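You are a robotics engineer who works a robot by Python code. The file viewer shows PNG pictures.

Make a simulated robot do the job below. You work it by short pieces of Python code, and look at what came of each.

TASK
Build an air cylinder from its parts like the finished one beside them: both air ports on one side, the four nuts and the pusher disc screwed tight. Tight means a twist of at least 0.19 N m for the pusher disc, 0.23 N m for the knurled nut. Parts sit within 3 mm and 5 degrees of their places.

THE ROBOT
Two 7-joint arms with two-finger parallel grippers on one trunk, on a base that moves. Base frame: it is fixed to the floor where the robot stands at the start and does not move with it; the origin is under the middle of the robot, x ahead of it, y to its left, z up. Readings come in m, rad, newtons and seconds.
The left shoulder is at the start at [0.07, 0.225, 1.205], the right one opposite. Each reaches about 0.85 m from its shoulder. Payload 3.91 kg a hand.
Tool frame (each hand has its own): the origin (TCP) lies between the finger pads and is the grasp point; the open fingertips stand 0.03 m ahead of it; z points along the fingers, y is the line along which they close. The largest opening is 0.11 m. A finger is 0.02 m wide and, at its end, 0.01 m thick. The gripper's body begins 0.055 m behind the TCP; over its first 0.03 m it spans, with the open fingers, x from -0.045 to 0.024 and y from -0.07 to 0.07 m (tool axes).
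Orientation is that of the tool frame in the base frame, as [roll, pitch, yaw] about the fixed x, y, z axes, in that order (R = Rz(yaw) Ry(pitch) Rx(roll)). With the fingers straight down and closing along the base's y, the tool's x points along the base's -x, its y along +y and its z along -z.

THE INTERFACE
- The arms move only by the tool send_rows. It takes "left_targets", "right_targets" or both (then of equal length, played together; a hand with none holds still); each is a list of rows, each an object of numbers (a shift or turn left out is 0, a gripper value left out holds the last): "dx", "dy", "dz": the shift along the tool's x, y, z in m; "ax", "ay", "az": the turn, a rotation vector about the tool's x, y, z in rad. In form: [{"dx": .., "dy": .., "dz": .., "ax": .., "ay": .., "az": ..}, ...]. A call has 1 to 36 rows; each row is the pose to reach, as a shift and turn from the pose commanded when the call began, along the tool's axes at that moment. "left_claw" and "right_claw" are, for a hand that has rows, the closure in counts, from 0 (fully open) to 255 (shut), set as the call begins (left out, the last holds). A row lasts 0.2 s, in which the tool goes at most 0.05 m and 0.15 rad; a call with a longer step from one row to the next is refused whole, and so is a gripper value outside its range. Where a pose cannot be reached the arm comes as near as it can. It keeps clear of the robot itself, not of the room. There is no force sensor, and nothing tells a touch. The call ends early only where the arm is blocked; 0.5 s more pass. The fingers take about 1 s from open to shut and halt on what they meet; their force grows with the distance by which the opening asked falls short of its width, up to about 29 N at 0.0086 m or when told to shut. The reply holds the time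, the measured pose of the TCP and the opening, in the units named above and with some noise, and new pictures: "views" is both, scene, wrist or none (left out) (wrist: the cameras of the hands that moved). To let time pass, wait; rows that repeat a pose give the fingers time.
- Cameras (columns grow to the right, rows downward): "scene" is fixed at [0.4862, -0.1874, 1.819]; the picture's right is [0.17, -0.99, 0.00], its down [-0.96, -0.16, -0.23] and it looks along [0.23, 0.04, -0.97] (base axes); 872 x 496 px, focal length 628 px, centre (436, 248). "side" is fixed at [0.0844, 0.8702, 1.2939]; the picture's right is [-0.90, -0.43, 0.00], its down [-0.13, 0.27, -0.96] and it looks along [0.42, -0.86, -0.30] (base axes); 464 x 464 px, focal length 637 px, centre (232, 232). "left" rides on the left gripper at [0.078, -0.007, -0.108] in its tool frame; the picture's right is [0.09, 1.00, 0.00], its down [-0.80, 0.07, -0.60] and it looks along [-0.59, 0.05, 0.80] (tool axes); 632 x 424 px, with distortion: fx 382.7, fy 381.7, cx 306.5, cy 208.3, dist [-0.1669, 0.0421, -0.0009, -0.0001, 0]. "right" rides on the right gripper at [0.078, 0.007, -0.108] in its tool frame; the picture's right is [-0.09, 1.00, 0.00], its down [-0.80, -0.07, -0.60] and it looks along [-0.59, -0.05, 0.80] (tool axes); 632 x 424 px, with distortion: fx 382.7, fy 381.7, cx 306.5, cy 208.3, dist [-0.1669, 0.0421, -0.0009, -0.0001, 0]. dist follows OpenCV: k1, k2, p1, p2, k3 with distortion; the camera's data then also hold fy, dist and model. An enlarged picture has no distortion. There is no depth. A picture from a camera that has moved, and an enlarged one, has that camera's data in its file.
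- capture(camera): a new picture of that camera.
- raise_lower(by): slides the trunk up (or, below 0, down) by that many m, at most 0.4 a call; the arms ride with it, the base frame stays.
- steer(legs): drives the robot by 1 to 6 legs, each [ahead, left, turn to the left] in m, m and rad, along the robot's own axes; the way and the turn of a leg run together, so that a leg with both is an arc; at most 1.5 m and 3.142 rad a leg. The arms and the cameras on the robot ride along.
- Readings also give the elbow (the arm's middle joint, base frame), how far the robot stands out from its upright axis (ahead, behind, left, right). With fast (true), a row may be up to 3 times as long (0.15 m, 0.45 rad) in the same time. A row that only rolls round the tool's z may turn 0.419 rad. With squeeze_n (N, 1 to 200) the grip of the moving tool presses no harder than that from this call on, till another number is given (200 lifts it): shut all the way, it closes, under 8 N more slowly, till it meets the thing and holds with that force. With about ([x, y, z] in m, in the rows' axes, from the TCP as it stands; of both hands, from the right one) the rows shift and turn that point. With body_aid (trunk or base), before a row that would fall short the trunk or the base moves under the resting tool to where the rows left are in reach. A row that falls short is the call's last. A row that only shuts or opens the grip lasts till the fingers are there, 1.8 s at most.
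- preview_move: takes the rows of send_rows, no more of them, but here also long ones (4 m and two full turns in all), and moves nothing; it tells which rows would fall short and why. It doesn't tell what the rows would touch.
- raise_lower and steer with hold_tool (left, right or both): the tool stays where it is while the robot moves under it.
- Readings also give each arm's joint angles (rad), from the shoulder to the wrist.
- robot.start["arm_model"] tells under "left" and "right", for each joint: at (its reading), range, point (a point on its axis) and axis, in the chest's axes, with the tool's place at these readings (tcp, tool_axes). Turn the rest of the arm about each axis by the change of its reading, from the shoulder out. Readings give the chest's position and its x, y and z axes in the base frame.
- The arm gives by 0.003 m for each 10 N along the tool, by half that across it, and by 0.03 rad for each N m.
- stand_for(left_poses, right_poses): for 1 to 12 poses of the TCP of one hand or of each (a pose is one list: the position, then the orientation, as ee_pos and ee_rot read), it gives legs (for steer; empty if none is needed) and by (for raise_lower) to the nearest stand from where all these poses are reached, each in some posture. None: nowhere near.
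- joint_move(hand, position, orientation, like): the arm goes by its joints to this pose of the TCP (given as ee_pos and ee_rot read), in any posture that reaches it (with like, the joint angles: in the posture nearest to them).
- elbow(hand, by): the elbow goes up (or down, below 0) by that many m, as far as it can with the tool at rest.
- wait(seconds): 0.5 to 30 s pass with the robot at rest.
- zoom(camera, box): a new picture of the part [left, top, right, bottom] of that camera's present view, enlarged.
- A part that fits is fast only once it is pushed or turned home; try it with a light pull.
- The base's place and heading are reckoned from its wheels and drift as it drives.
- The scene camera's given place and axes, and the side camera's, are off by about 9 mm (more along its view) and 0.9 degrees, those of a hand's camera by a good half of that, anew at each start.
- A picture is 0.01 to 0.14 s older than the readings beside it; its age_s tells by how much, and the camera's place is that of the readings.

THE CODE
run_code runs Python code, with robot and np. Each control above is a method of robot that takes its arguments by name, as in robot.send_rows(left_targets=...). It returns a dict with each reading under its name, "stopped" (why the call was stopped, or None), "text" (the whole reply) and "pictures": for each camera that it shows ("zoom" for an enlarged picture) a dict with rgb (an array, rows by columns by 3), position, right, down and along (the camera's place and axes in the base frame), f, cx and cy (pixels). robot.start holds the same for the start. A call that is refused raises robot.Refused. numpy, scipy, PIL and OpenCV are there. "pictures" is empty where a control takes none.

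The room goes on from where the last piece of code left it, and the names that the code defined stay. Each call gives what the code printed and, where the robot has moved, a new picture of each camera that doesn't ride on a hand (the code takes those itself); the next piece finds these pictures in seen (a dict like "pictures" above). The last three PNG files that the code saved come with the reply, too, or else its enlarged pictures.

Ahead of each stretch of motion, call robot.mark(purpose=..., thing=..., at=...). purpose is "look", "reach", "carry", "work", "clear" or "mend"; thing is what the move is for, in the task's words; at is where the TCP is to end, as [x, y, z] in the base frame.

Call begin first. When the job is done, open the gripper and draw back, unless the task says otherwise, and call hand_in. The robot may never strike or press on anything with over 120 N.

Request:
begin()

```text
The code runs in /workdir/runs/start0.
time_s: 0.0
left_ee_pos: [0.3741, 0.0427, 1.0652]
left_ee_rot: [3.14, -0.003, 3.141]
left_opening: 0.1101
left_joint angles: [2.395, 0.363, -1.988, 2.086, -1.1, 0.614, -3.004]
left_elbow: [0.2729, 0.3163, 1.4116]
right_ee_pos: [0.3804, -0.343, 1.0688]
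right_ee_rot: [3.14, -0.001, -3.141]
right_opening: 0.1096
right_joint angles: [-0.213, 2.089, 0.408, 2.131, -1.414, 0.506, 2.335]
right_elbow: [0.12, -0.4828, 1.3537]
trunk travel left (down, up): [-0.7, 0.24]
robot x, y, heading: [0.0009, 0.0008, 0.005]
stands out: [0.433, 0.265, 0.382, 0.564]
chest position: [0.0037, -0.002, 1.2048]
chest axes: [[1.0, 0.0, -0.0032], [0.0, 1.0, 0.0013], [0.0032, -0.0013, 1.0]]
at 0 s; pictures: scene, side
```

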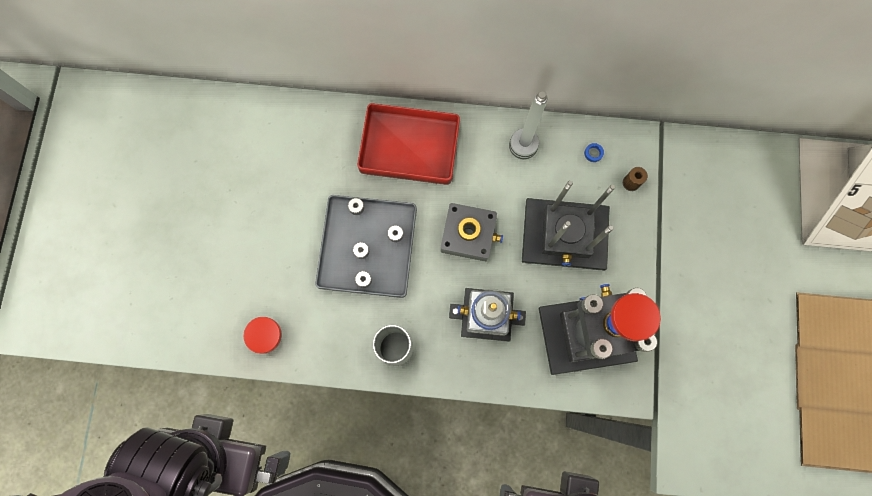

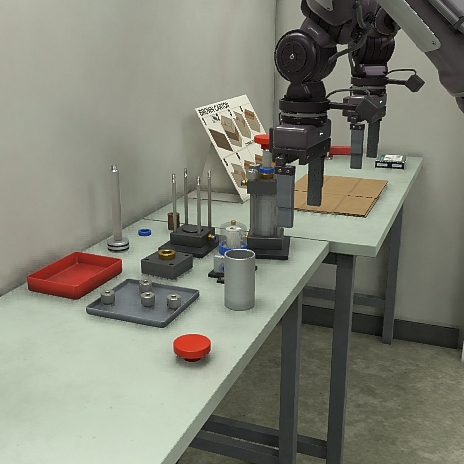

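```python
from PIL import Image
import json
print(robot.start.keys())
print({k:(v if k!='rgb' else v.shape) for k,v in robot.start['pictures']['scene'].items()})
print({k:(v if k!='rgb' else v.shape) for k,v in robot.start['pictures']['side'].items()})
print(robot.start['arm_model'])
def save(p,n): Image.fromarray(p['rgb']).save(n)
z1=robot.zoom(camera='scene',box=[500,160,680,280])['pictures']['zoom']; save(z1,'z1.png')
z2=robot.zoom(camera='scene',box=[510,265,690,385])['pictures']['zoom']; save(z2,'z2.png')
z3=robot.zoom(camera='side',box=[140,120,320,280])['pictures']['zoom']; save(z3,'z3.png')
print({k:(v if k!='rgb' else v.shape) for k,v in z1.items()})
```

```text
dict_keys(['stopped', 'text', 'time_s', 'left_ee_pos', 'left_ee_rot', 'left_opening', 'left_joint angles', 'left_elbow', 'right_ee_pos', 'right_ee_rot', 'right_opening', 'right_joint angles', 'right_elbow', 'trunk travel left (down, up)', 'robot x, y, heading', 'stands out', 'chest position', 'chest axes', 'pictures', 'arm_model'])
{'position': array([ 0.4862, -0.1874,  1.819 ]), 'right': array([ 0.167 , -0.9859,  0.    ]), 'down': array([-0.9586, -0.1624, -0.2339]), 'along': array([ 0.2306,  0.0391, -0.9723]), 'f': 627.7, 'cx': 436.0, 'cy': 248.0, 'age_s': 0.091, 'rgb': (496, 872, 3)}
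{'position': array([0.0844, 0.8702, 1.2939]), 'right': array([-0.9006, -0.4346,  0.    ]), 'down': array([-0.1286,  0.2666, -0.9552]), 'along': array([ 0.4152, -0.8602, -0.296 ]), 'f': 637.4, 'cx': 232.0, 'cy': 232.0, 'age_s': 0.041, 'rgb': (464, 464, 3)}
{'left': {'at': [2.39494, 0.36285, -1.98741, 2.08602, -1.10008, 0.61523, -3.00336], 'range': [[-1.15192, 2.96706], [-0.40143, 2.56563], [-2.56563, 2.56563], [0.03491, 2.51327], [-1.46608, 1.46608], [-2.00713, 2.00713], [-3.00197, 3.00197]], 'point': [[0.0661, 0.1566, 0.0002], [0.0661, 0.2266, 0.0001], [0.1231, 0.2586, 0.062], [0.2663, 0.3162, 0.2057], [0.3219, 0.052, 0.1124], [0.3652, 0.046, 0.0514], [0.3655, 0.0459, -0.0036]], 'axis': [[0.0, -1.0, 0.0013], [-0.7361, 0.0009, 0.6769], [-0.6328, -0.3559, -0.6877], [0.5759, 0.3774, -0.7252], [-0.8057, 0.1115, -0.5817], [0.1377, 0.9905, -0.0007], [-0.0055, 0.0015, 1.0]], 'slides': [False, False, False, False, False, False, False], 'tcp': [0.3662, 0.0457, -0.1386], 'tool_axes': [[-1.0, -0.0002, -0.0055], [-0.0002, 1.0, -0.0015], [0.0055, -0.0015, -1.0]]}, 'right': {'at': [-0.21258, 2.08898, 0.40806, 2.1307, -1.41337, 0.50597, 2.33473], 'range': [[-1.15192, 2.96706], [-0.40143, 2.56563], [-2.56563, 2.56563], [0.03491, 2.51327], [-1.46608, 1.46608], [-2.00713, 2.00713], [-3.00197, 3.00197]], 'point': [[0.0661, -0.1534, 0.0006], [0.0661, -0.2234, 0.0007], [0.0754, -0.3015, 0.0444], [0.1164, -0.4799, 0.1493], [0.347, -0.3136, 0.1209], [0.3725, -0.34, 0.0555], [0.3728, -0.3401, 0.0005]], 'axis': [[0.0, -1.0, 0.0013], [-0.9781, 0.0003, 0.2079], [0.103, -0.8681, 0.4857], [-0.2225, 0.4558, 0.8618], [0.6021, -0.631, 0.4891], [0.7225, 0.6914, 0.0027], [0.0055, -0.0019, -1.0]], 'slides': [False, False, False, False, False, False, False], 'tcp': [0.3735, -0.3404, -0.1345], 'tool_axes':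 [[-1.0, 0.0005, -0.0055], [0.0005, 1.0, -0.0019], [0.0055, -0.0019, -1.0]]}}
{'position': array([ 0.4862, -0.1874,  1.819 ]), 'right': array([ 0.167 , -0.9859,  0.    ]), 'down': array([-0.9586, -0.1624, -0.2339]), 'along': array([ 0.2306,  0.0391, -0.9723]), 'f': 2594.6, 'cx': -200.5, 'cy': 363.7, 'age_s': 0.091, 'rgb': (496, 872, 3)}
at 0 s; pictures: z1.png, z2.png, z3.png
```

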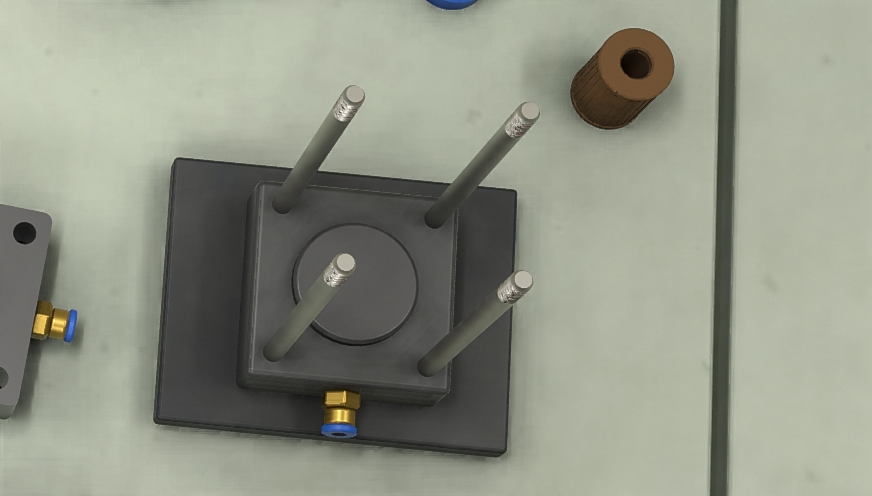

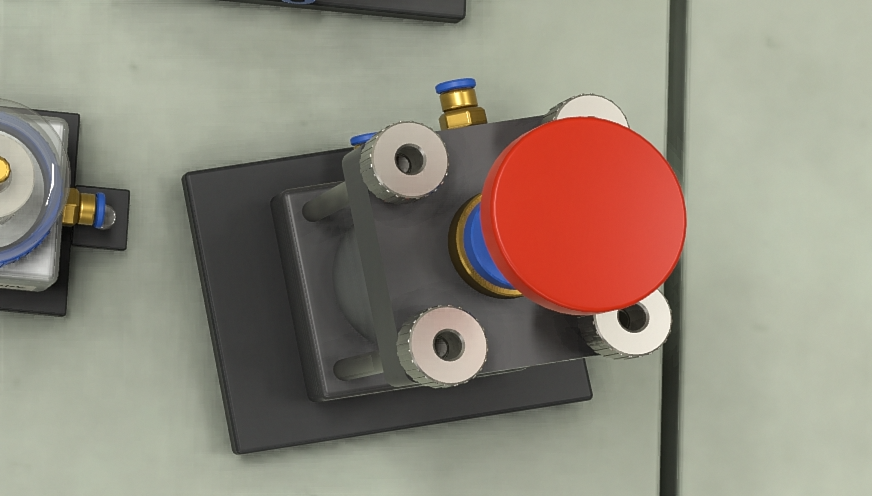

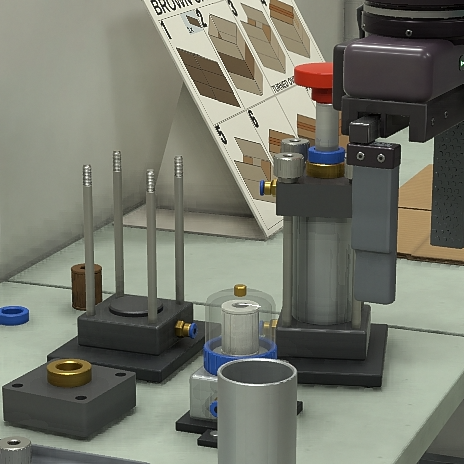

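```python
z1=robot.zoom(camera='side',box=[230,125,310,205])['pictures']['zoom']; save(z1,'z1.png')
z2=robot.zoom(camera='side',box=[225,190,305,270])['pictures']['zoom']; save(z2,'z2.png')
z3=robot.zoom(camera='side',box=[90,155,190,260])['pictures']['zoom']; save(z3,'z3.png')
```

```text
at 0 s; pictures: z1.png, z2.png, z3.png
```

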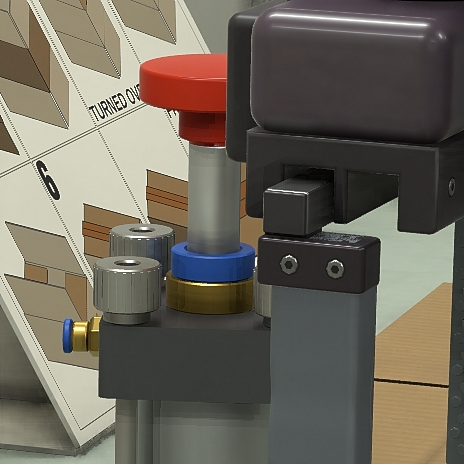

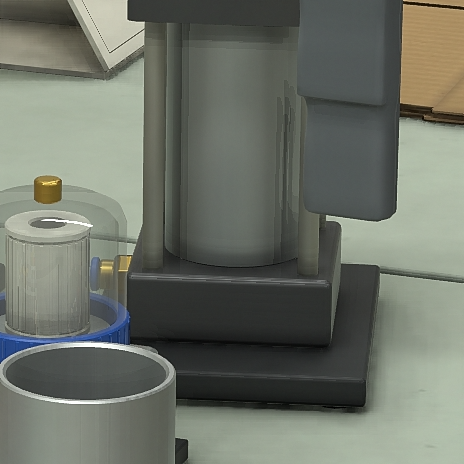

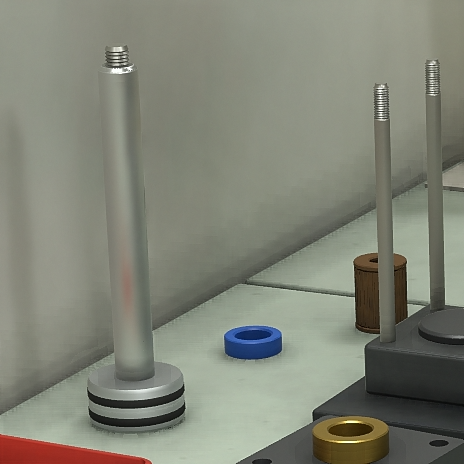

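```python
z1=robot.zoom(camera='scene',box=[490,85,660,195])['pictures']['zoom']; save(z1,'z1.png')
z2=robot.zoom(camera='scene',box=[310,185,520,305])['pictures']['zoom']; save(z2,'z2.png')
z3=robot.zoom(camera='scene',box=[230,270,540,380])['pictures']['zoom']; save(z3,'z3.png')
```

```text
at 0 s; pictures: z1.png, z2.png, z3.png
```

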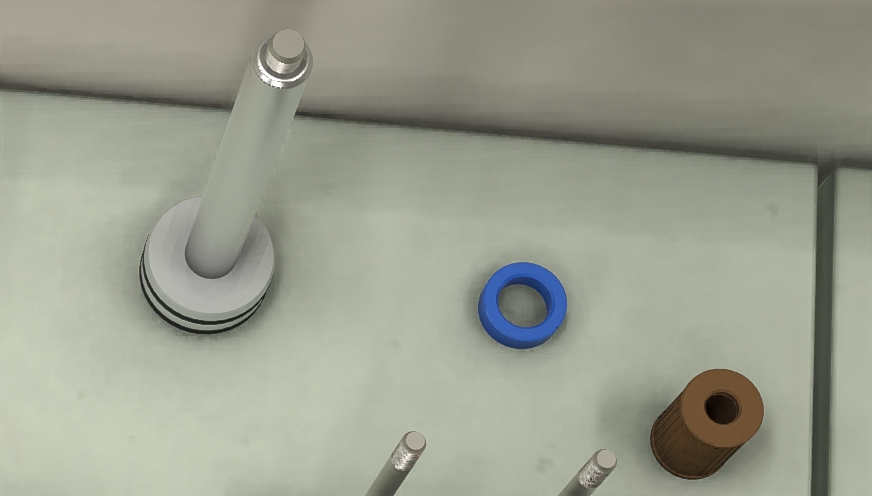

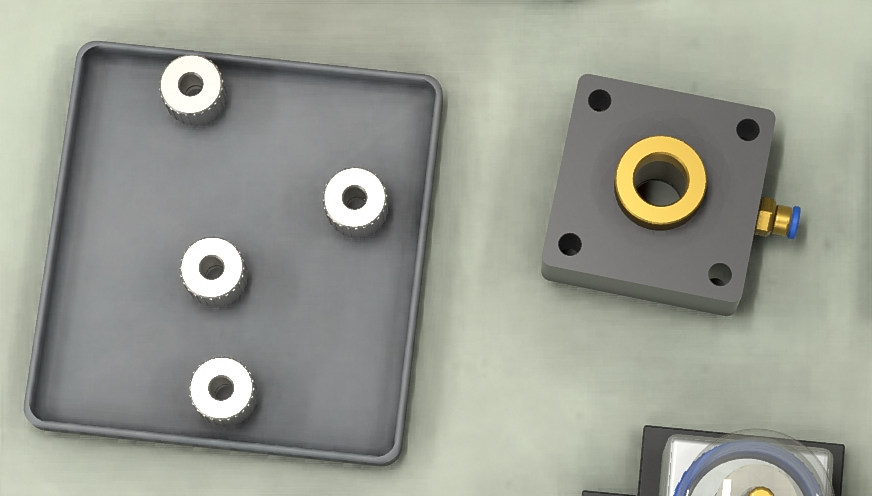

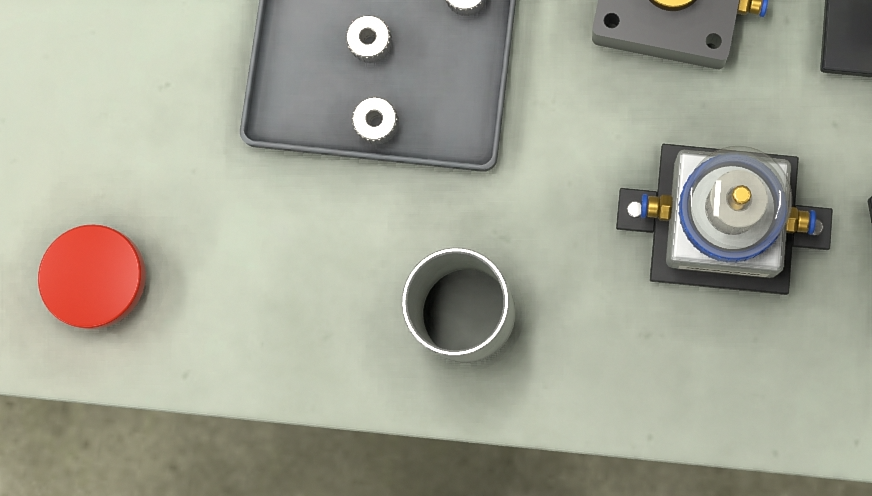

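```python
z1=robot.zoom(camera='side',box=[90,245,195,330])['pictures']['zoom']; save(z1,'z1.png')
z2=robot.zoom(camera='side',box=[155,310,235,390])['pictures']['zoom']; save(z2,'z2.png')
z3=robot.zoom(camera='side',box=[195,215,295,315])['pictures']['zoom']; save(z3,'z3.png')
```

```text
at 0 s; pictures: z1.png, z2.png, z3.png
```

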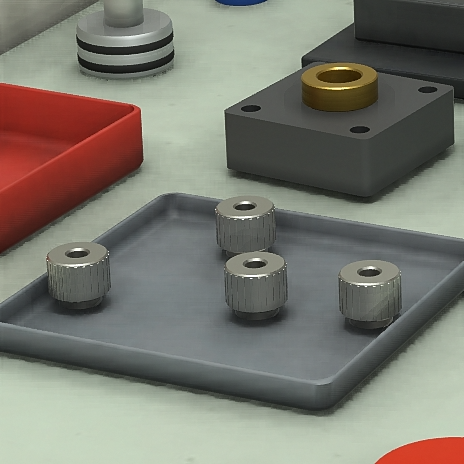

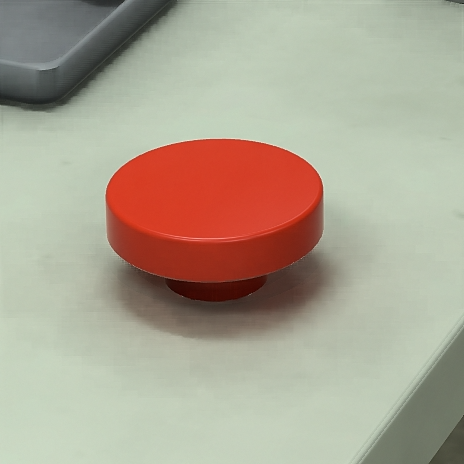

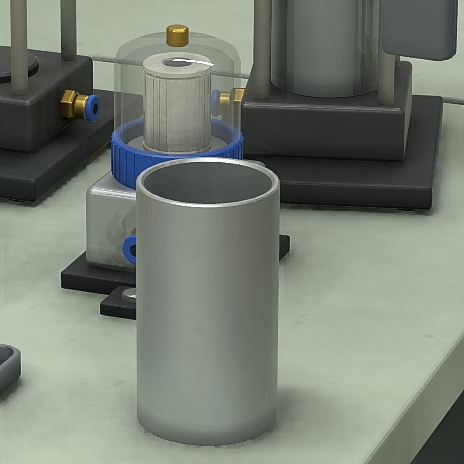

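```python
L0=robot.capture(camera='left'); R0=robot.capture(camera='right')
pl=L0['pictures']['left']; pr=R0['pictures']['right']
save(pl,'l.png'); save(pr,'r.png')
print({k:(v if k!='rgb' else v.shape) for k,v in pl.items()})
print({k:(v if k!='rgb' else v.shape) for k,v in pr.items()})
print(L0['text'])
print(robot.start['text'])
```

```text
{'position': array([0.2935, 0.0365, 1.1728]), 'right': array([-0.0887,  0.9961,  0.0028]), 'down': array([0.8015, 0.0697, 0.594 ]), 'along': array([ 0.5914,  0.0549, -0.8046]), 'f': 382.7, 'cx': 306.5, 'cy': 208.3, 'fy': 381.7, 'dist': array([-1.669e-01,  4.210e-02, -9.000e-04, -1.000e-04,  0.000e+00]), 'model': 'radial', 'age_s': 0.04, 'rgb': (424, 632, 3)}
{'position': array([ 0.302 , -0.3365,  1.1751]), 'right': array([0.0878, 0.9962, 0.001 ]), 'down': array([ 0.8014, -0.0713,  0.5939]), 'along': array([ 0.5917, -0.0514, -0.8045]), 'f': 382.7, 'cx': 306.5, 'cy': 208.3, 'fy': 381.7, 'dist': array([-1.669e-01,  4.210e-02, -9.000e-04, -1.000e-04,  0.000e+00]), 'model': 'radial', 'age_s': 0.037, 'rgb': (424, 632, 3)}
taken
time_s: 0.0
left_ee_pos: [0.3741, 0.0427, 1.0652]
left_ee_rot: [3.14, -0.003, 3.141]
left_opening: 0.1101
left_joint angles: [2.395, 0.363, -1.988, 2.086, -1.1, 0.614, -3.004]
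left_elbow: [0.2729, 0.3163, 1.4116]
right_ee_pos: [0.3804, -0.343, 1.0688]
right_ee_rot: [3.14, -0.001, -3.141]
right_opening: 0.1096
right_joint angles: [-0.213, 2.089, 0.408, 2.131, -1.414, 0.506, 2.335]
right_elbow: [0.12, -0.4828, 1.3537]
trunk travel left (down, up): [-0.7, 0.24]
robot x, y, heading: [0.0009, 0.0008, 0.005]
stands out: [0.433, 0.265, 0.382, 0.564]
chest position: [0.0037, -0.002, 1.2048]
chest axes: [[1.0, 0.0, -0.0032], [0.0, 1.0, 0.0013], [0.0032, -0.0013, 1.0]]
at 0 s; pictures: l.png, r.png
```

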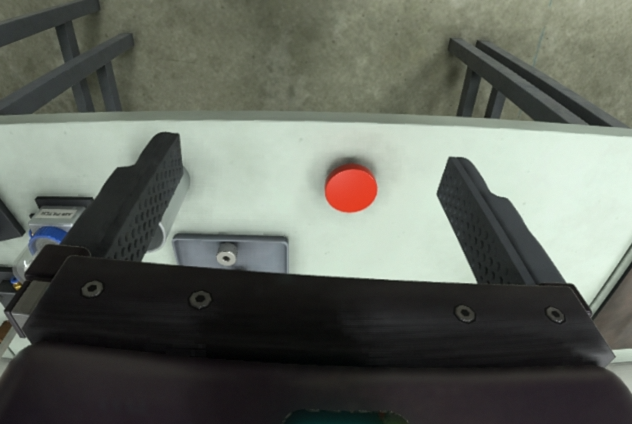

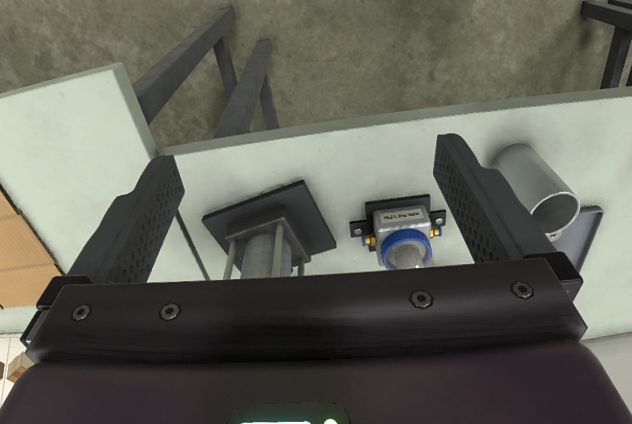

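```python
import cv2
from scipy.spatial.transform import Rotation as Rot
from scipy.optimize import least_squares
np.set_printoptions(precision=4,suppress=True,linewidth=150)
def Rc(p): return np.stack([p['right'],p['down'],p['along']],1)
def ray(p,u,v):
    if 'dist' in p and p['dist'] is not None and np.any(np.array(p['dist'])!=0):
        K=np.array([[p['f'],0,p['cx']],[0,p.get('fy',p['f']),p['cy']],[0,0,1]])
        x=cv2.undistortPointsIter(np.array([[[u,v]]],float),K,np.array(p['dist']),None,None,(3,100,1e-9))[0,0]
    else: x=np.array([(u-p['cx'])/p['f'],(v-p['cy'])/p.get('fy',p['f'])])
    d=Rc(p)@np.array([x[0],x[1],1]); return np.array(p['position']),d/np.linalg.norm(d)
def tri(rs):
    A=np.zeros((3,3));b=np.zeros(3)
    for o,d in rs:
        M=np.eye(3)-np.outer(d,d);A+=M;b+=M@o
    X=np.linalg.solve(A,b)
    return X,[np.linalg.norm(np.cross(X-o,d)) for o,d in rs]
def onz(r,z):
    o,d=r; return o+d*(z-o[2])/d[2]
SC=robot.start['pictures']['scene']; SD=robot.start['pictures']['side']
def Z(cam,box): return robot.zoom(camera=cam,box=[float(b) for b in box])['pictures']['zoom']
a1=Z('scene',[500,160,680,280]); a2=Z('scene',[510,265,690,385]); a3=Z('scene',[490,85,660,195]); a4=Z('scene',[310,185,520,305]); a5=Z('scene',[230,270,540,380])
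b1=Z('side',[140,120,320,280]); b2=Z('side',[230,125,310,205]); b3=Z('side',[90,155,190,260]); b4=Z('side',[90,245,195,330]); b5=Z('side',[155,310,235,390]); b6=Z('side',[195,215,295,315]); b7=Z('side',[225,190,305,270])
C={
'rodFL':[(a1,354,94),(b3,380.5,85)],
'rodFR':[(a1,530,110),(b3,432,61.5)],
'rodNL':[(a1,345,262),(b1,151,171)],
'rodNR':[(a1,523,279),(b1,179,157)],
'piston_top':[(a3,288,46),(b3,117,48)],
'ring':[(a3,523,301),(b3,253,334)],
'brown':[(a3,722,407),(b3,380,260)],
'bush':[(a4,661,180),(b4,339,74)],
'holeFL':[(a4,599,100),(b4,251,108)],
'holeNL':[(a4,570,244),(b4,360,129)],
'holeNR':[(a4,720,274),(b4,427,89)],
'nutA':[(a4,191,84),(b4,78,253)],
'nutB':[(a4,354,197),(b4,245,206)],
'nutC':[(a4,212,267),(b4,255,264)],
'nutD':[(a4,221,387),(b4,370,271)],
'disc':[(a5,90,276),(b5,215,188)],
'barrel':[(a5,455,301),(b6,208,183)],
'fin_disc':[(a2,590,211),(b2,213,69)],
'fin_nutFL':[(a2,409,159),(b2,127,263)],
'filt':[(a5,742,194),(b6,177,28)],
}
for k,v in C.items():
    X,e=tri([ray(*q) for q in v]); print(k,X,np.round(e,4))
save(b1,'z1.png')
```

```text
rodFL [ 0.803  -0.3213  0.9984] [0. 0.]
rodFR [ 0.8068 -0.3796  0.9993] [0. 0.]
rodNL [ 0.7436 -0.3256  0.9986] [0.001 0.001]
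rodNR [ 0.7473 -0.3836  0.9995] [0.001 0.001]
piston_top [ 0.9189 -0.264   1.017 ] [0.0015 0.0015]
ring [ 0.9267 -0.3816  0.8349] [0.0005 0.0005]
brown [ 0.8848 -0.4499  0.8654] [0.0005 0.0005]
bush [ 0.7512 -0.1964  0.8639] [0.0015 0.0015]
holeFL [ 0.7823 -0.1678  0.8514] [0.0018 0.0018]
holeNL [ 0.723  -0.1663  0.851 ] [0.0023 0.0023]
holeNR [ 0.7209 -0.2247  0.8522] [0.0021 0.0021]
nutA [ 0.7647 -0.0084  0.8416] [0.0021 0.0021]
nutB [ 0.7296 -0.0803  0.843 ] [0.0024 0.0024]
nutC [ 0.693  -0.0311  0.8412] [0.0027 0.0027]
nutD [ 0.6465 -0.0441  0.8418] [0.0033 0.0033]
disc [0.5327 0.0937 0.8381] [0.0042 0.0042]
barrel [ 0.5477 -0.1137  0.9149] [0.0037 0.0037]
fin_disc [ 0.6181 -0.4056  1.0819] [0.0014 0.0014]
fin_nutFL [ 0.6367 -0.3687  1.0135] [0.0019 0.0019]
filt [ 0.6244 -0.2478  0.9328] [0.0026 0.0026]
at 0 s; pictures: z1.png
```

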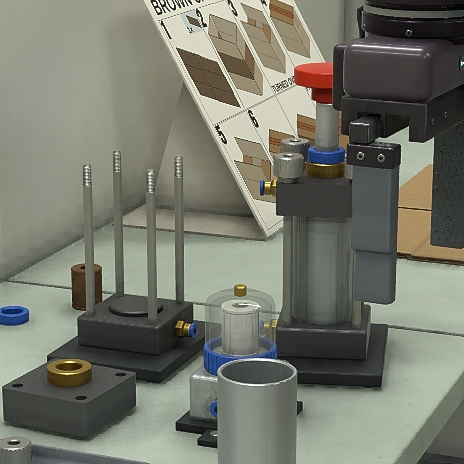

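```python
z1=Z('side',[255,70,425,240]); save(z1,'z1.png')
z2=Z('side',[260,140,345,230]); save(z2,'z2.png')
z3=Z('scene',[90,390,450,496]); save(z3,'z3.png')
dn=[np.pi,0,np.pi]
r=robot.stand_for(right_poses=[[0.548,-0.114,0.93]+dn,[0.775,-0.352,1.2]+dn,[0.919,-0.264,1.0]+dn,[0.927,-0.38,0.855]+dn,[0.751,-0.196,0.86]+dn,[0.805,-0.38,1.03]+dn],left_poses=[[0.533,0.094,0.85]+dn,[0.765,-0.008,0.86]+dn,[0.775,-0.352,1.12]+dn])
print(r['text'])
```

```text
legs: [[0.45, -0.15, 0.0], [0.0, 0.0, -0.262]]
by: 0.2
at 0 s; pictures: scene, side, z1.png, z2.png, z3.png
```

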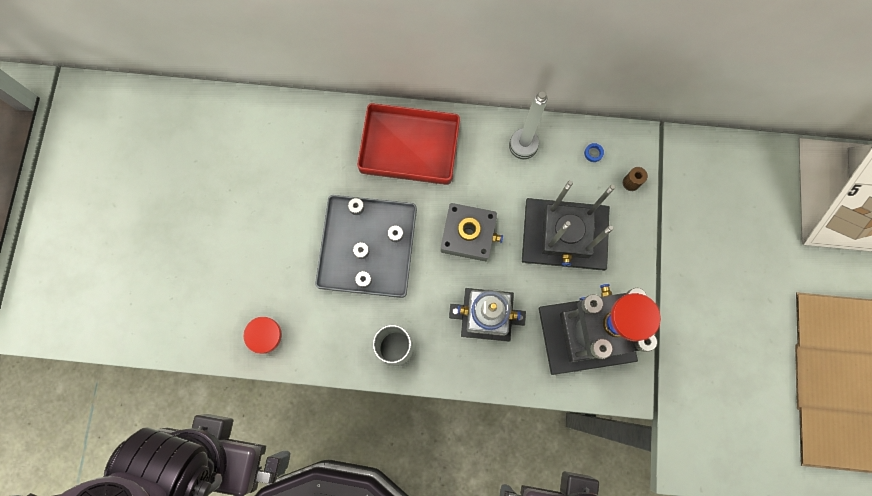

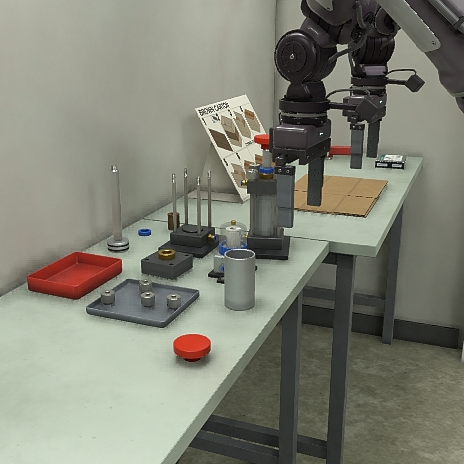

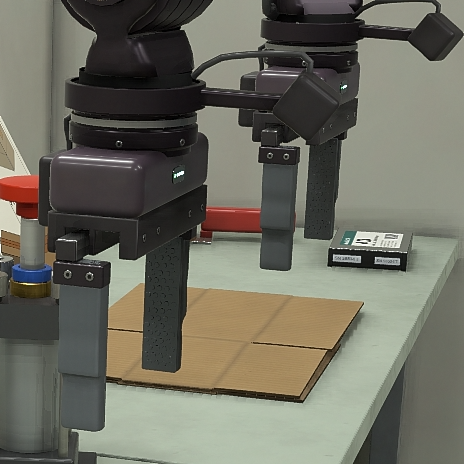

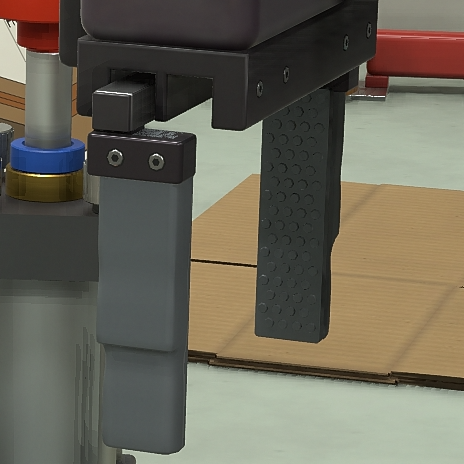

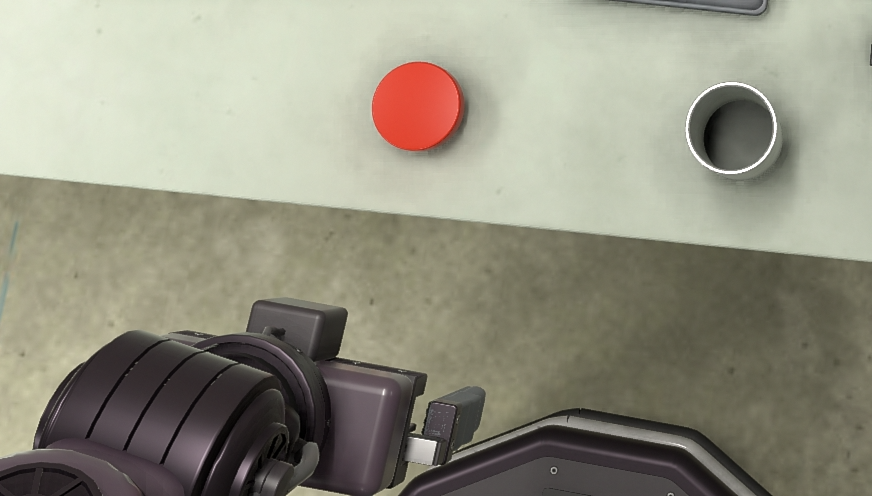

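```python
def proj(p,X):
    X=np.atleast_2d(X); c=(X-np.array(p['position']))@Rc(p)
    x=c[:,0]/c[:,2]; y=c[:,1]/c[:,2]
    if p.get('dist') is not None:
        k1,k2,p1,p2,k3=p['dist']; r2=x*x+y*y; s=1+k1*r2+k2*r2*r2
        x,y=x*s+2*p1*x*y+p2*(r2+2*x*x), y*s+p1*(r2+2*y*y)+2*p2*x*y
    return np.stack([p['f']*x+p['cx'],p.get('fy',p['f'])*y+p['cy']],1)
def zat(cam,base,X,mag=6):
    u,v=proj(base,X)[0]; H,W=base['rgb'].shape[:2]; w=W/mag/2; h=H/mag/2
    u=min(max(u,w),W-w); v=min(max(v,h),H-h)
    return Z(cam,[u-w,v-h,u+w,v+h])
items={'base':[0.775,-0.352,0.92],'fin':[0.618,-0.405,0.98],'piston':[0.919,-0.264,0.92],'ring':[0.927,-0.38,0.83],'cap':[0.751,-0.196,0.85],'nuts':[0.705,-0.04,0.835],'barrel':[0.548,-0.114,0.88],'disc':[0.533,0.094,0.83],'filt':[0.624,-0.248,0.88]}
ZS={k:zat('scene',SC,np.array(v),6 if k not in('nuts',) else 5) for k,v in items.items()}
items2=dict(items); items2.update({'base':[0.775,-0.352,0.86],'basetop':[0.775,-0.352,0.96],'fin':[0.618,-0.405,0.88],'fintop':[0.618,-0.405,1.02],'piston':[0.919,-0.264,0.87],'pistontop':[0.919,-0.264,0.98]})
ZD={k:zat('side',SD,np.array(v),6 if k not in('nuts',) else 5) for k,v in items2.items()}
def mont(ps,n,cols=2):
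    ims=[p['rgb'] if isinstance(p,dict) else p for p in ps]
    H=max(i.shape[0] for i in ims);W=max(i.shape[1] for i in ims);rows=(len(ims)+cols-1)//cols
    M=np.zeros((H*rows,W*cols,3),np.uint8)
    for k,i in enumerate(ims): M[(k//cols)*H:(k//cols)*H+i.shape[0],(k%cols)*W:(k%cols)*W+i.shape[1]]=i
    Image.fromarray(M).save(n)
mont([ZD['basetop'],ZD['fintop'],ZD['base'],ZD['fin']],'z1.png')
mont([ZD['pistontop'],ZD['cap'],ZD['piston'],ZD['barrel']],'z2.png')
save(ZS['cap'],'z3.png')
print(ZS['cap']['f'],ZD['cap']['f'])
```

```text
3764.6 3821.2
at 0 s; pictures: z1.png, z2.png, z3.png
```

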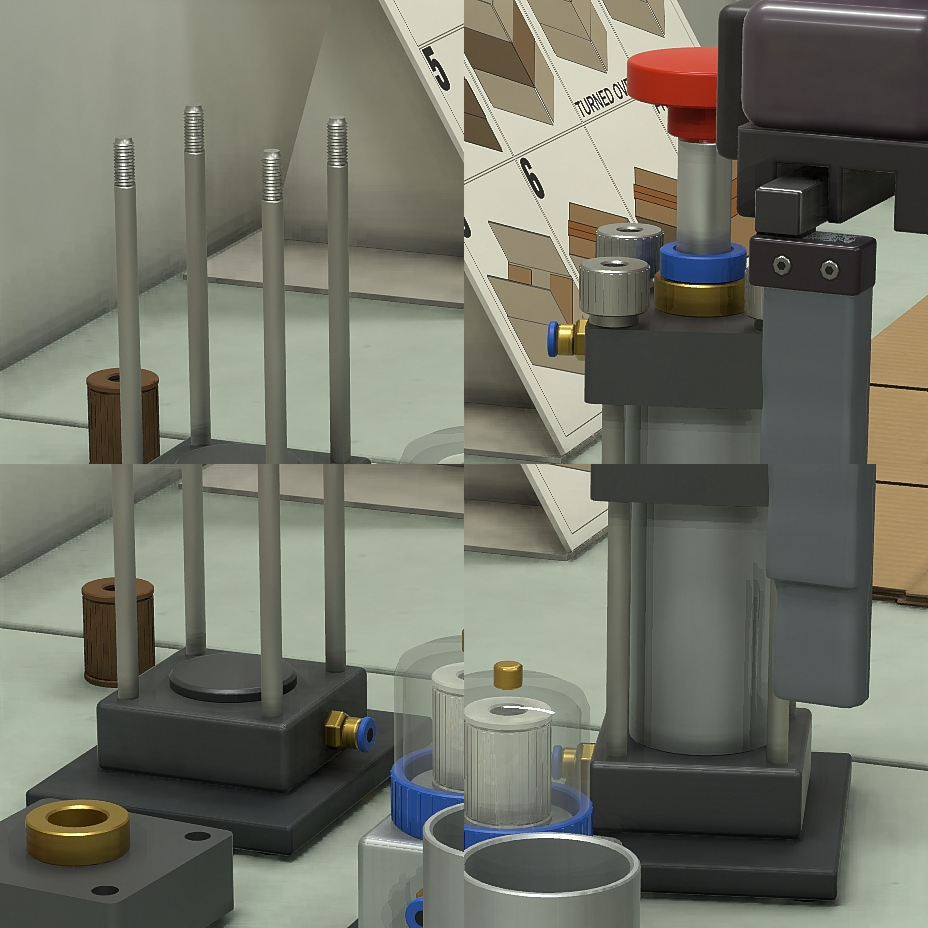

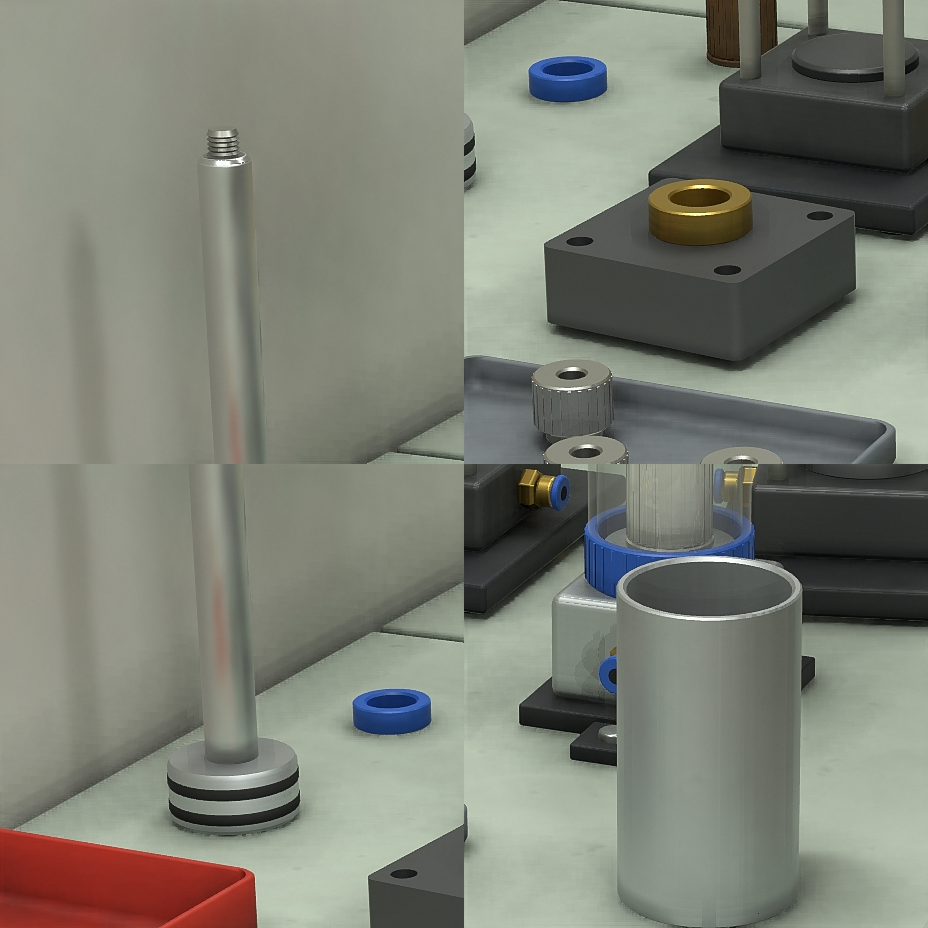

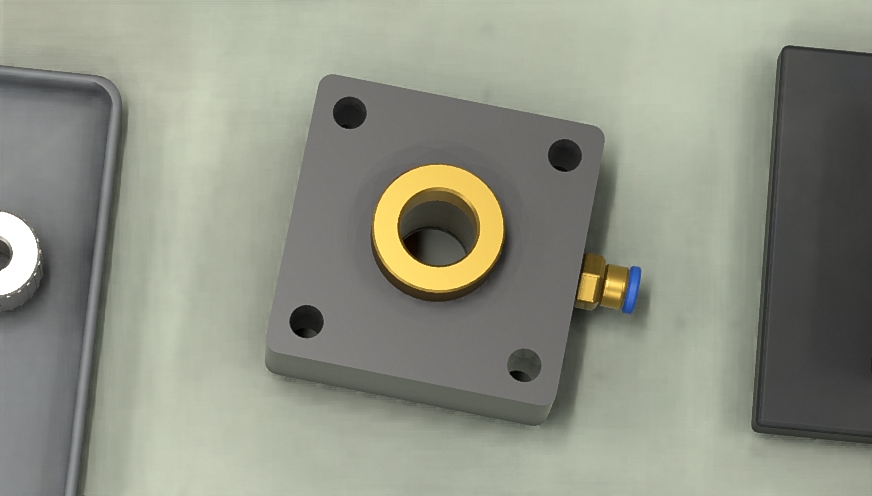

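```python
AM=robot.start['arm_model']
def fk(hand,q,full=False):
    m=AM[hand]; R=np.eye(3); t=np.zeros(3); pts=[];axs=[]
    for i in range(7):
        a=np.array(m['axis'][i]);a=a/np.linalg.norm(a); p=np.array(m['point'][i])
        pts.append(R@p+t); axs.append(R@a)
        Ri=Rot.from_rotvec(a*(q[i]-m['at'][i])).as_matrix()
        t=R@(p-Ri@p)+t; R=R@Ri
    P=R@np.array(m['tcp'])+t; Rt=R@np.array(m['tool_axes']).T
    return (P,Rt,np.array(pts),np.array(axs)) if full else (P,Rt)
def Rdown(yaw): # yaw = heading of the tool's x (camera side)
    c,s=np.cos(yaw),np.sin(yaw); return np.array([[c,s,0],[s,-c,0],[0,0,-1.]])
def ik(hand,P,R,q0,chest,head=0.,w=0.02,margin=0.03):
    Rz=Rot.from_euler('z',head).as_matrix(); Pc=Rz.T@(np.array(P)-np.array(chest)); Rcq=Rz.T@R
    rg=np.array(AM[hand]['range']); lo,hi=rg[:,0]+margin,rg[:,1]-margin
    q0=np.clip(q0,lo+1e-4,hi-1e-4)
    def f(q):
        p,r=fk(hand,q); return np.r_[(p-Pc)*10,Rot.from_matrix(r@Rcq.T).as_rotvec()*2,w*(q-q0)*np.array([1,1,1,1,1,1,0.1])]
    s=least_squares(f,q0,bounds=(lo,hi)); e=f(s.x)
    return s.x,np.linalg.norm(e[:3])/10,np.linalg.norm(e[3:6])/2
qR=np.array(robot.start['right_joint angles']); qL=np.array(robot.start['left_joint angles'])
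P,R,pts,axs=fk('right',qR,True); print(P,pts)
print(np.linalg.norm(pts[3]-pts[1]),np.linalg.norm(pts[5]-pts[3]))
T={'barrel':[0.548,-0.114,0.93],'base_hi':[0.775,-0.352,1.13],'base_lo':[0.775,-0.352,0.97],'pist':[0.919,-0.264,1.02],'pist_hi':[0.775,-0.352,1.21],'cap':[0.751,-0.196,0.87],'nutA':[0.765,-0.008,0.86],'nutD':[0.647,-0.044,0.86],'rodFR':[0.807,-0.38,1.035],'ring':[0.927,-0.38,0.855],'disc':[0.533,0.094,0.86],'disc2':[0.775,-0.352,1.11]}
for chest in ([0.30,-0.0,1.205],[0.32,-0.08,1.205],[0.32,-0.08,1.30],[0.28,-0.1,1.25]):
    print(chest)
    for k,v in T.items():
        q,ep,er=ik('right',v,Rdown(np.pi),qR,chest); 
        print('  ',k,np.round(q,2),round(ep,4),round(er,3),'elbow',np.round(fk('right',q,True)[2][3]+chest,2))
```

```text
[ 0.3732 -0.3405 -0.1347] [[ 0.0661 -0.1534  0.0006]
 [ 0.0661 -0.2234  0.0007]
 [ 0.0754 -0.3015  0.0444]
 [ 0.1165 -0.4799  0.1493]
 [ 0.347  -0.3135  0.1207]
 [ 0.3724 -0.34    0.0553]
 [ 0.3727 -0.3401  0.0003]]
0.3006730782944315 0.3064817412873301
[0.3, -0.0, 1.205]
   barrel [-1.12  2.29  0.98  2.48 -1.05  0.09  2.97] 0.0319 0.226 elbow [ 0.56 -0.44  1.29]
   base_hi [-0.46  2.41  0.51  1.64 -1.37  0.72  2.13] 0.0 0.0 elbow [ 0.48 -0.42  1.4 ]
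   base_lo [-0.75  2.3   0.47  1.76 -1.07  0.43  2.31] 0.0 0.0 elbow [ 0.52 -0.44  1.35]
   pist [-1.12  2.54  1.01  1.25 -1.29  0.42  2.2 ] 0.0176 0.116 elbow [ 0.6  -0.38  1.31]
   pist_hi [-0.33  2.54  0.44  1.54 -1.44  0.89  2.02] 0.0048 0.045 elbow [ 0.46 -0.39  1.44]
   cap [-1.12  2.54  0.71  1.88 -0.9   0.18  2.75] 0.0025 0.013 elbow [ 0.6  -0.38  1.3 ]
   nutA [-1.12  2.54  0.84  2.03 -0.65  0.09  2.94] 0.087 0.349 elbow [ 0.6  -0.38  1.31]
   nutD [-1.12  2.54  0.8   2.24 -0.71  0.01  2.97] 0.0498 0.26 elbow [ 0.6  -0.38  1.3 ]
   rodFR [-0.69  2.38  0.48  1.57 -1.18  0.59  2.15] 0.0 0.0 elbow [ 0.52 -0.42  1.37]
   ring [-1.12  2.54  0.34  1.3  -0.53  0.5   2.39] 0.0397 0.168 elbow [ 0.6  -0.39  1.3 ]
   disc [-1.12  2.54  0.77  2.47 -0.41 -0.14  2.97] 0.1261 0.559 elbow [ 0.6  -0.38  1.3 ]
   disc2 [-0.49  2.39  0.51  1.68 -1.33  0.68  2.17] 0.0 0.0 elbow [ 0.49 -0.42  1.4 ]
[0.32, -0.08, 1.205]
   barrel [-1.12  2.45  0.92  2.48 -0.79  0.02  2.97] 0.0497 0.403 elbow [ 0.61 -0.48  1.3 ]
   base_hi [-0.45  2.47  0.64  1.82 -1.31  0.74  2.42] 0.0 0.0 elbow [ 0.51 -0.48  1.42]
   base_lo [-0.77  2.39  0.57  1.93 -1.02  0.4   2.57] 0.0 0.0 elbow [ 0.56 -0.5   1.36]
   pist [-1.12  2.54  1.1   1.45 -1.25  0.37  2.42] 0.0249 0.161 elbow [ 0.62 -0.46  1.31]
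   pist_hi [-0.34  2.54  0.64  1.7  -1.44  0.89  2.27] 0.0042 0.041 elbow [ 0.48 -0.46  1.44]
   cap [-1.12  2.54  0.8   2.02 -0.84  0.11  2.9 ] 0.0265 0.13 elbow [ 0.62 -0.46  1.3 ]
   nutA [-1.12  2.54  0.87  2.11 -0.56  0.06  2.97] 0.128 0.464 elbow [ 0.62 -0.46  1.31]
   nutD [-1.12  2.54  0.82  2.29 -0.58 -0.02  2.97] 0.0903 0.417 elbow [ 0.62 -0.46  1.3 ]
   rodFR [-0.67  2.43  0.57  1.76 -1.14  0.56  2.41] 0.0 0.0 elbow [ 0.54 -0.49  1.38]
   ring [-1.12  2.54  0.49  1.44 -0.63  0.39  2.46] 0.0375 0.166 elbow [ 0.62 -0.47  1.3 ]
   disc [-1.12  2.54  0.81  2.48 -0.34 -0.12  2.97] 0.1838 0.67 elbow [ 0.62 -0.46  1.3 ]
   disc2 [-0.48  2.45  0.63  1.85 -1.27  0.7   2.45] 0.0 0.0 elbow [ 0.51 -0.49  1.41]
[0.32, -0.08, 1.3]
   barrel [-1.12  2.54  0.6   2.48 -0.49 -0.22  2.97] 0.0641 0.344 elbow [ 0.62 -0.46  1.4 ]
   base_hi [-0.62  2.4   0.6   1.92 -1.13  0.53  2.53] 0.0 0.0 elbow [ 0.53 -0.5   1.48]
   base_lo [-1.02  2.42  0.55  1.86 -0.86  0.23  2.58] 0.0 0.0 elbow [ 0.59 -0.49  1.41]
   pist [-1.12  2.54  0.83  1.55 -0.9   0.33  2.54] 0.037 0.201 elbow [ 0.62 -0.46  1.4 ]
   pist_hi [-0.48  2.45  0.63  1.85 -1.28  0.71  2.44] 0.0 0.0 elbow [ 0.51 -0.48  1.51]
   cap [-1.12  2.54  0.52  2.04 -0.5   0.    2.82] 0.0732 0.23 elbow [ 0.62 -0.47  1.4 ]
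   nutA [-1.12  2.54  0.69  2.13 -0.4  -0.01  2.93] 0.1824 0.469 elbow [ 0.62 -0.46  1.4 ]
   nutD [-1.12  2.54  0.62  2.3  -0.41 -0.1   2.97] 0.1463 0.405 elbow [ 0.62 -0.46  1.4 ]
   rodFR [-0.88  2.41  0.55  1.76 -0.97  0.39  2.46] 0.0 0.0 elbow [ 0.57 -0.5   1.43]
   ring [-1.12  2.54  0.3   1.56 -0.35  0.25  2.55] 0.0911 0.243 elbow [ 0.62 -0.47  1.39]
   disc [-1.12  2.54  0.67  2.48 -0.28 -0.16  2.97] 0.2392 0.598 elbow [ 0.62 -0.46  1.4 ]
   disc2 [-0.66  2.4   0.59  1.93 -1.1   0.49  2.55] 0.0 0.0 elbow [ 0.54 -0.5   1.47]
[0.28, -0.1, 1.25]
   barrel [-1.12  2.54  0.81  2.4  -0.65 -0.05  2.97] 0.0528 0.377 elbow [ 0.58 -0.48  1.35]
   base_hi [-0.65  2.54  0.69  1.72 -1.21  0.67  2.47] 0.0 0.0 elbow [ 0.51 -0.48  1.44]
   base_lo [-0.96  2.52  0.61  1.75 -0.92  0.38  2.59] 0.0 0.0 elbow [ 0.56 -0.49  1.38]
   pist [-1.12  2.54  0.96  1.48 -0.97  0.34  2.49] 0.0478 0.274 elbow [ 0.58 -0.48  1.35]
   pist_hi [-0.58  2.54  0.8   1.61 -1.44  0.76  2.32] 0.0033 0.032 elbow [ 0.5  -0.48  1.46]
   cap [-1.12  2.54  0.68  1.97 -0.62  0.08  2.83] 0.0626 0.243 elbow [ 0.58 -0.48  1.35]
   nutA [-1.12  2.54  0.8   2.07 -0.46  0.04  2.95] 0.1734 0.507 elbow [ 0.58 -0.48  1.35]
   nutD [-1.12  2.54  0.75  2.24 -0.49 -0.04  2.97] 0.1297 0.436 elbow [ 0.58 -0.48  1.35]
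   rodFR [-0.87  2.54  0.61  1.61 -1.04  0.54  2.45] 0.0 0.0 elbow [ 0.55 -0.48  1.4 ]
   ring [-1.12  2.54  0.42  1.48 -0.45  0.31  2.52] 0.0829 0.277 elbow [ 0.58 -0.49  1.34]
   disc [-1.12  2.54  0.78  2.43 -0.32 -0.11  2.97] 0.2199 0.644 elbow [ 0.58 -0.48  1.35]
   disc2 [-0.67  2.54  0.66  1.74 -1.15  0.64  2.51] 0.0 0.0 elbow [ 0.52 -0.48  1.44]
at 0 s; pictures: none, as the robot has not moved
```

```python
def marg(hand,q):
    rg=np.array(AM[hand]['range']); return np.min(np.minimum(q-rg[:,0],rg[:,1]-q)[:6])
def ikm(hand,P,R,q0,chest,head=0.,free7=True):
    # posture with the largest margin to the limits
    Rz=Rot.from_euler('z',head).as_matrix(); Pc=Rz.T@(np.array(P)-np.array(chest)); Rcq=Rz.T@R
    rg=np.array(AM[hand]['range']); lo,hi=rg[:,0].copy(),rg[:,1].copy()
    if free7: lo[6]=-10;hi[6]=10
    def f(q):
        p,r=fk(hand,q); m=np.minimum(q-lo,hi-q)
        return np.r_[(p-Pc)*30,Rot.from_matrix(r@Rcq.T).as_rotvec()*6,0.15*np.exp(-m[:6]/0.2)]
    s=least_squares(f,np.clip(q0,lo+.01,hi-.01),bounds=(lo,hi),max_nfev=60); e=f(s.x)
    return s.x,np.linalg.norm(e[:3])/30,np.linalg.norm(e[3:6])/6
q2=np.array([2.395,0.363,-1.988,2.086,-1.1,0.614,0])
print(fk('right',q2,True)[0],fk('right',q2,True)[2][3],fk('right',q2)[1])
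T['pist_hi']=[0.775,-0.352,1.18];T['pist']=[0.919,-0.264,0.985]
for st in ([0.30,-0.0,1.205,0],[0.31,-0.06,1.205,0],[0.24,-0.08,1.205,0.35],[0.2,-0.1,1.205,0.6]):
    print(st)
    for k,v in T.items():
        q,ep,er=ikm('right',v,Rdown(np.pi),q2,st[:3],st[3]); 
        print('  ',k,np.round(q,2),round(ep,4),round(er,3),'m',round(marg('right',q),2))
```

```text
[ 0.3665 -0.0429 -0.1385] [ 0.2662 -0.3126  0.2065] [[ 0.9905  0.1372  0.0067]
 [ 0.1372 -0.9905 -0.0011]
 [ 0.0065  0.002  -1.    ]]
[0.3, -0.0, 1.205, 0]
   barrel [ 1.75  0.63 -1.79  2.51 -1.39  0.01 -2.84] 0.0033 0.015 m 0.0
   base_hi [ 2.63  0.78 -2.53  1.63 -1.46  0.67 -4.18] 0.0004 0.002 m 0.01
   base_lo [ 2.2   0.99 -2.34  1.72 -1.3   0.29 -4.07] 0.0001 0.0 m 0.17
   pist [ 1.96  0.39 -2.32  1.03 -1.24  0.61 -4.11] 0.0 0.0 m 0.23
   pist_hi [ 2.72  0.72 -2.57  1.59 -1.47  0.75 -4.2 ] 0.0081 0.052 m 0.0
   cap [ 1.84  0.7  -2.17  1.84 -1.11  0.09 -3.62] 0.0 0.0 m 0.36
   nutA [ 1.78  0.12 -2.13  1.54 -1.04  0.23 -3.29] 0.0 0.0 m 0.42
   nutD [ 1.83  0.28 -2.13  2.04 -1.03  0.02 -3.02] 0.0 0.0 m 0.44
   rodFR [ 2.32  0.87 -2.42  1.52 -1.37  0.47 -4.22] 0.0001 0.001 m 0.1
   ring [ 1.57  0.44 -2.24  0.58 -1.17  0.54 -4.46] 0.0 0.0 m 0.3
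   disc [ 1.7  -0.22 -1.92  1.92 -1.17 -0.01 -2.6 ] 0.0001 0.001 m 0.18
   disc2 [ 2.59  0.82 -2.51  1.65 -1.44  0.62 -4.15] 0.0003 0.001 m 0.03
[0.31, -0.06, 1.205, 0]
   barrel [ 1.97  0.3  -1.93  2.45 -1.13  0.08 -2.62] 0.0002 0.001 m 0.06
   base_hi [ 2.63  0.72 -2.47  1.75 -1.39  0.7  -3.97] 0.0002 0.001 m 0.08
   base_lo [ 2.19  0.9  -2.31  1.84 -1.25  0.3  -3.87] 0.0 0.0 m 0.21
   pist [ 1.98  0.32 -2.29  1.12 -1.2   0.6  -3.95] 0.0 0.0 m 0.26
   pist_hi [ 2.73  0.61 -2.53  1.67 -1.43  0.84 -4.05] 0.0003 0.002 m 0.03
   cap [ 1.84  0.54 -2.16  1.85 -1.08  0.11 -3.45] 0.0 0.0 m 0.39
   nutA [ 1.75 -0.05 -2.09  1.42 -1.07  0.26 -3.22] 0.0 0.0 m 0.35
   nutD [ 1.83  0.07 -2.09  1.93 -1.01  0.08 -2.9 ] 0.0 0.0 m 0.45
   rodFR [ 2.34  0.82 -2.39  1.66 -1.32  0.48 -4.01] 0.0001 0.0 m 0.15
   ring [ 1.64  0.47 -2.2   0.85 -1.14  0.43 -4.26] 0.0 0.0 m 0.33
   disc [ 1.57 -0.37 -1.84  1.69 -1.3  -0.03 -2.65] 0.0003 0.003 m 0.03
   disc2 [ 2.59  0.75 -2.45  1.78 -1.37  0.65 -3.94] 0.0001 0.001 m 0.1
[0.24, -0.08, 1.205, 0.35]
   barrel [ 2.02  0.7  -2.07  2.49 -1.18  0.05 -2.64] 0.0004 0.002 m 0.02
   base_hi [ 2.72  1.07 -2.57  1.71 -1.47  0.45 -3.93] 0.0634 0.132 m 0.0
   base_lo [ 2.42  1.33 -2.48  1.79 -1.47  0.17 -3.98] 0.0007 0.001 m 0.0
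   pist [ 2.02  0.71 -2.35  1.11 -1.3   0.52 -4.03] 0.0001 0.001 m 0.17
   pist_hi [ 2.81  1.02 -2.57  1.69 -1.47  0.51 -3.92] 0.0758 0.205 m 0.0
   cap [ 1.86  0.97 -2.2   1.86 -1.16  0.05 -3.51] 0.0 0.0 m 0.31
   nutA [ 1.76  0.35 -2.15  1.48 -1.07  0.23 -3.23] 0.0 0.0 m 0.39
   nutD [ 1.82  0.49 -2.15  1.97 -1.06  0.03 -2.93] 0.0 0.0 m 0.4
   rodFR [ 2.53  1.18 -2.57  1.59 -1.47  0.32 -4.1 ] 0.0198 0.032 m 0.0
   ring [ 1.64  0.85 -2.19  0.83 -1.16  0.41 -4.31] 0.0 0.0 m 0.3
   disc [ 1.79 -0.06 -2.04  1.8  -1.06  0.11 -2.52] 0.0 0.0 m 0.34
   disc2 [ 2.69  1.09 -2.57  1.72 -1.47  0.42 -3.93] 0.057 0.105 m 0.0
[0.2, -0.1, 1.205, 0.6]
   barrel [ 1.92  1.08 -2.    2.51 -1.37  0.01 -2.71] 0.0027 0.012 m 0.0
   base_hi [ 2.64  1.26 -2.57  1.43 -1.47  0.29 -4.05] 0.1486 0.199 m 0.0
   base_lo [ 2.43  1.46 -2.57  1.54 -1.47  0.12 -4.07] 0.0659 0.037 m 0.0
   pist [ 2.12  1.   -2.41  1.08 -1.38  0.42 -4.12] 0.0001 0.001 m 0.08
   pist_hi [ 2.75  1.21 -2.57  1.41 -1.47  0.33 -4.04] 0.1625 0.303 m 0.0
   cap [ 1.91  1.31 -2.22  1.87 -1.25 -0.01 -3.59] 0.0 0.0 m 0.22
   nutA [ 1.77  0.67 -2.17  1.53 -1.11  0.18 -3.26] 0.0 0.0 m 0.36
   nutD [ 1.82  0.82 -2.18  2.02 -1.12 -0.02 -2.97] 0.0 0.0 m 0.35
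   rodFR [ 2.47  1.35 -2.57  1.29 -1.47  0.22 -4.25] 0.0924 0.06 m 0.0
   ring [ 1.65  1.13 -2.19  0.8  -1.18  0.4  -4.37] 0.0 0.0 m 0.28
   disc [ 1.82  0.22 -2.13  1.88 -1.02  0.09 -2.5 ] 0.0 0.0 m 0.44
   disc2 [ 2.61  1.28 -2.57  1.44 -1.47  0.28 -4.06] 0.1411 0.161 m 0.0
at 0 s; pictures: none, as the robot has not moved
```

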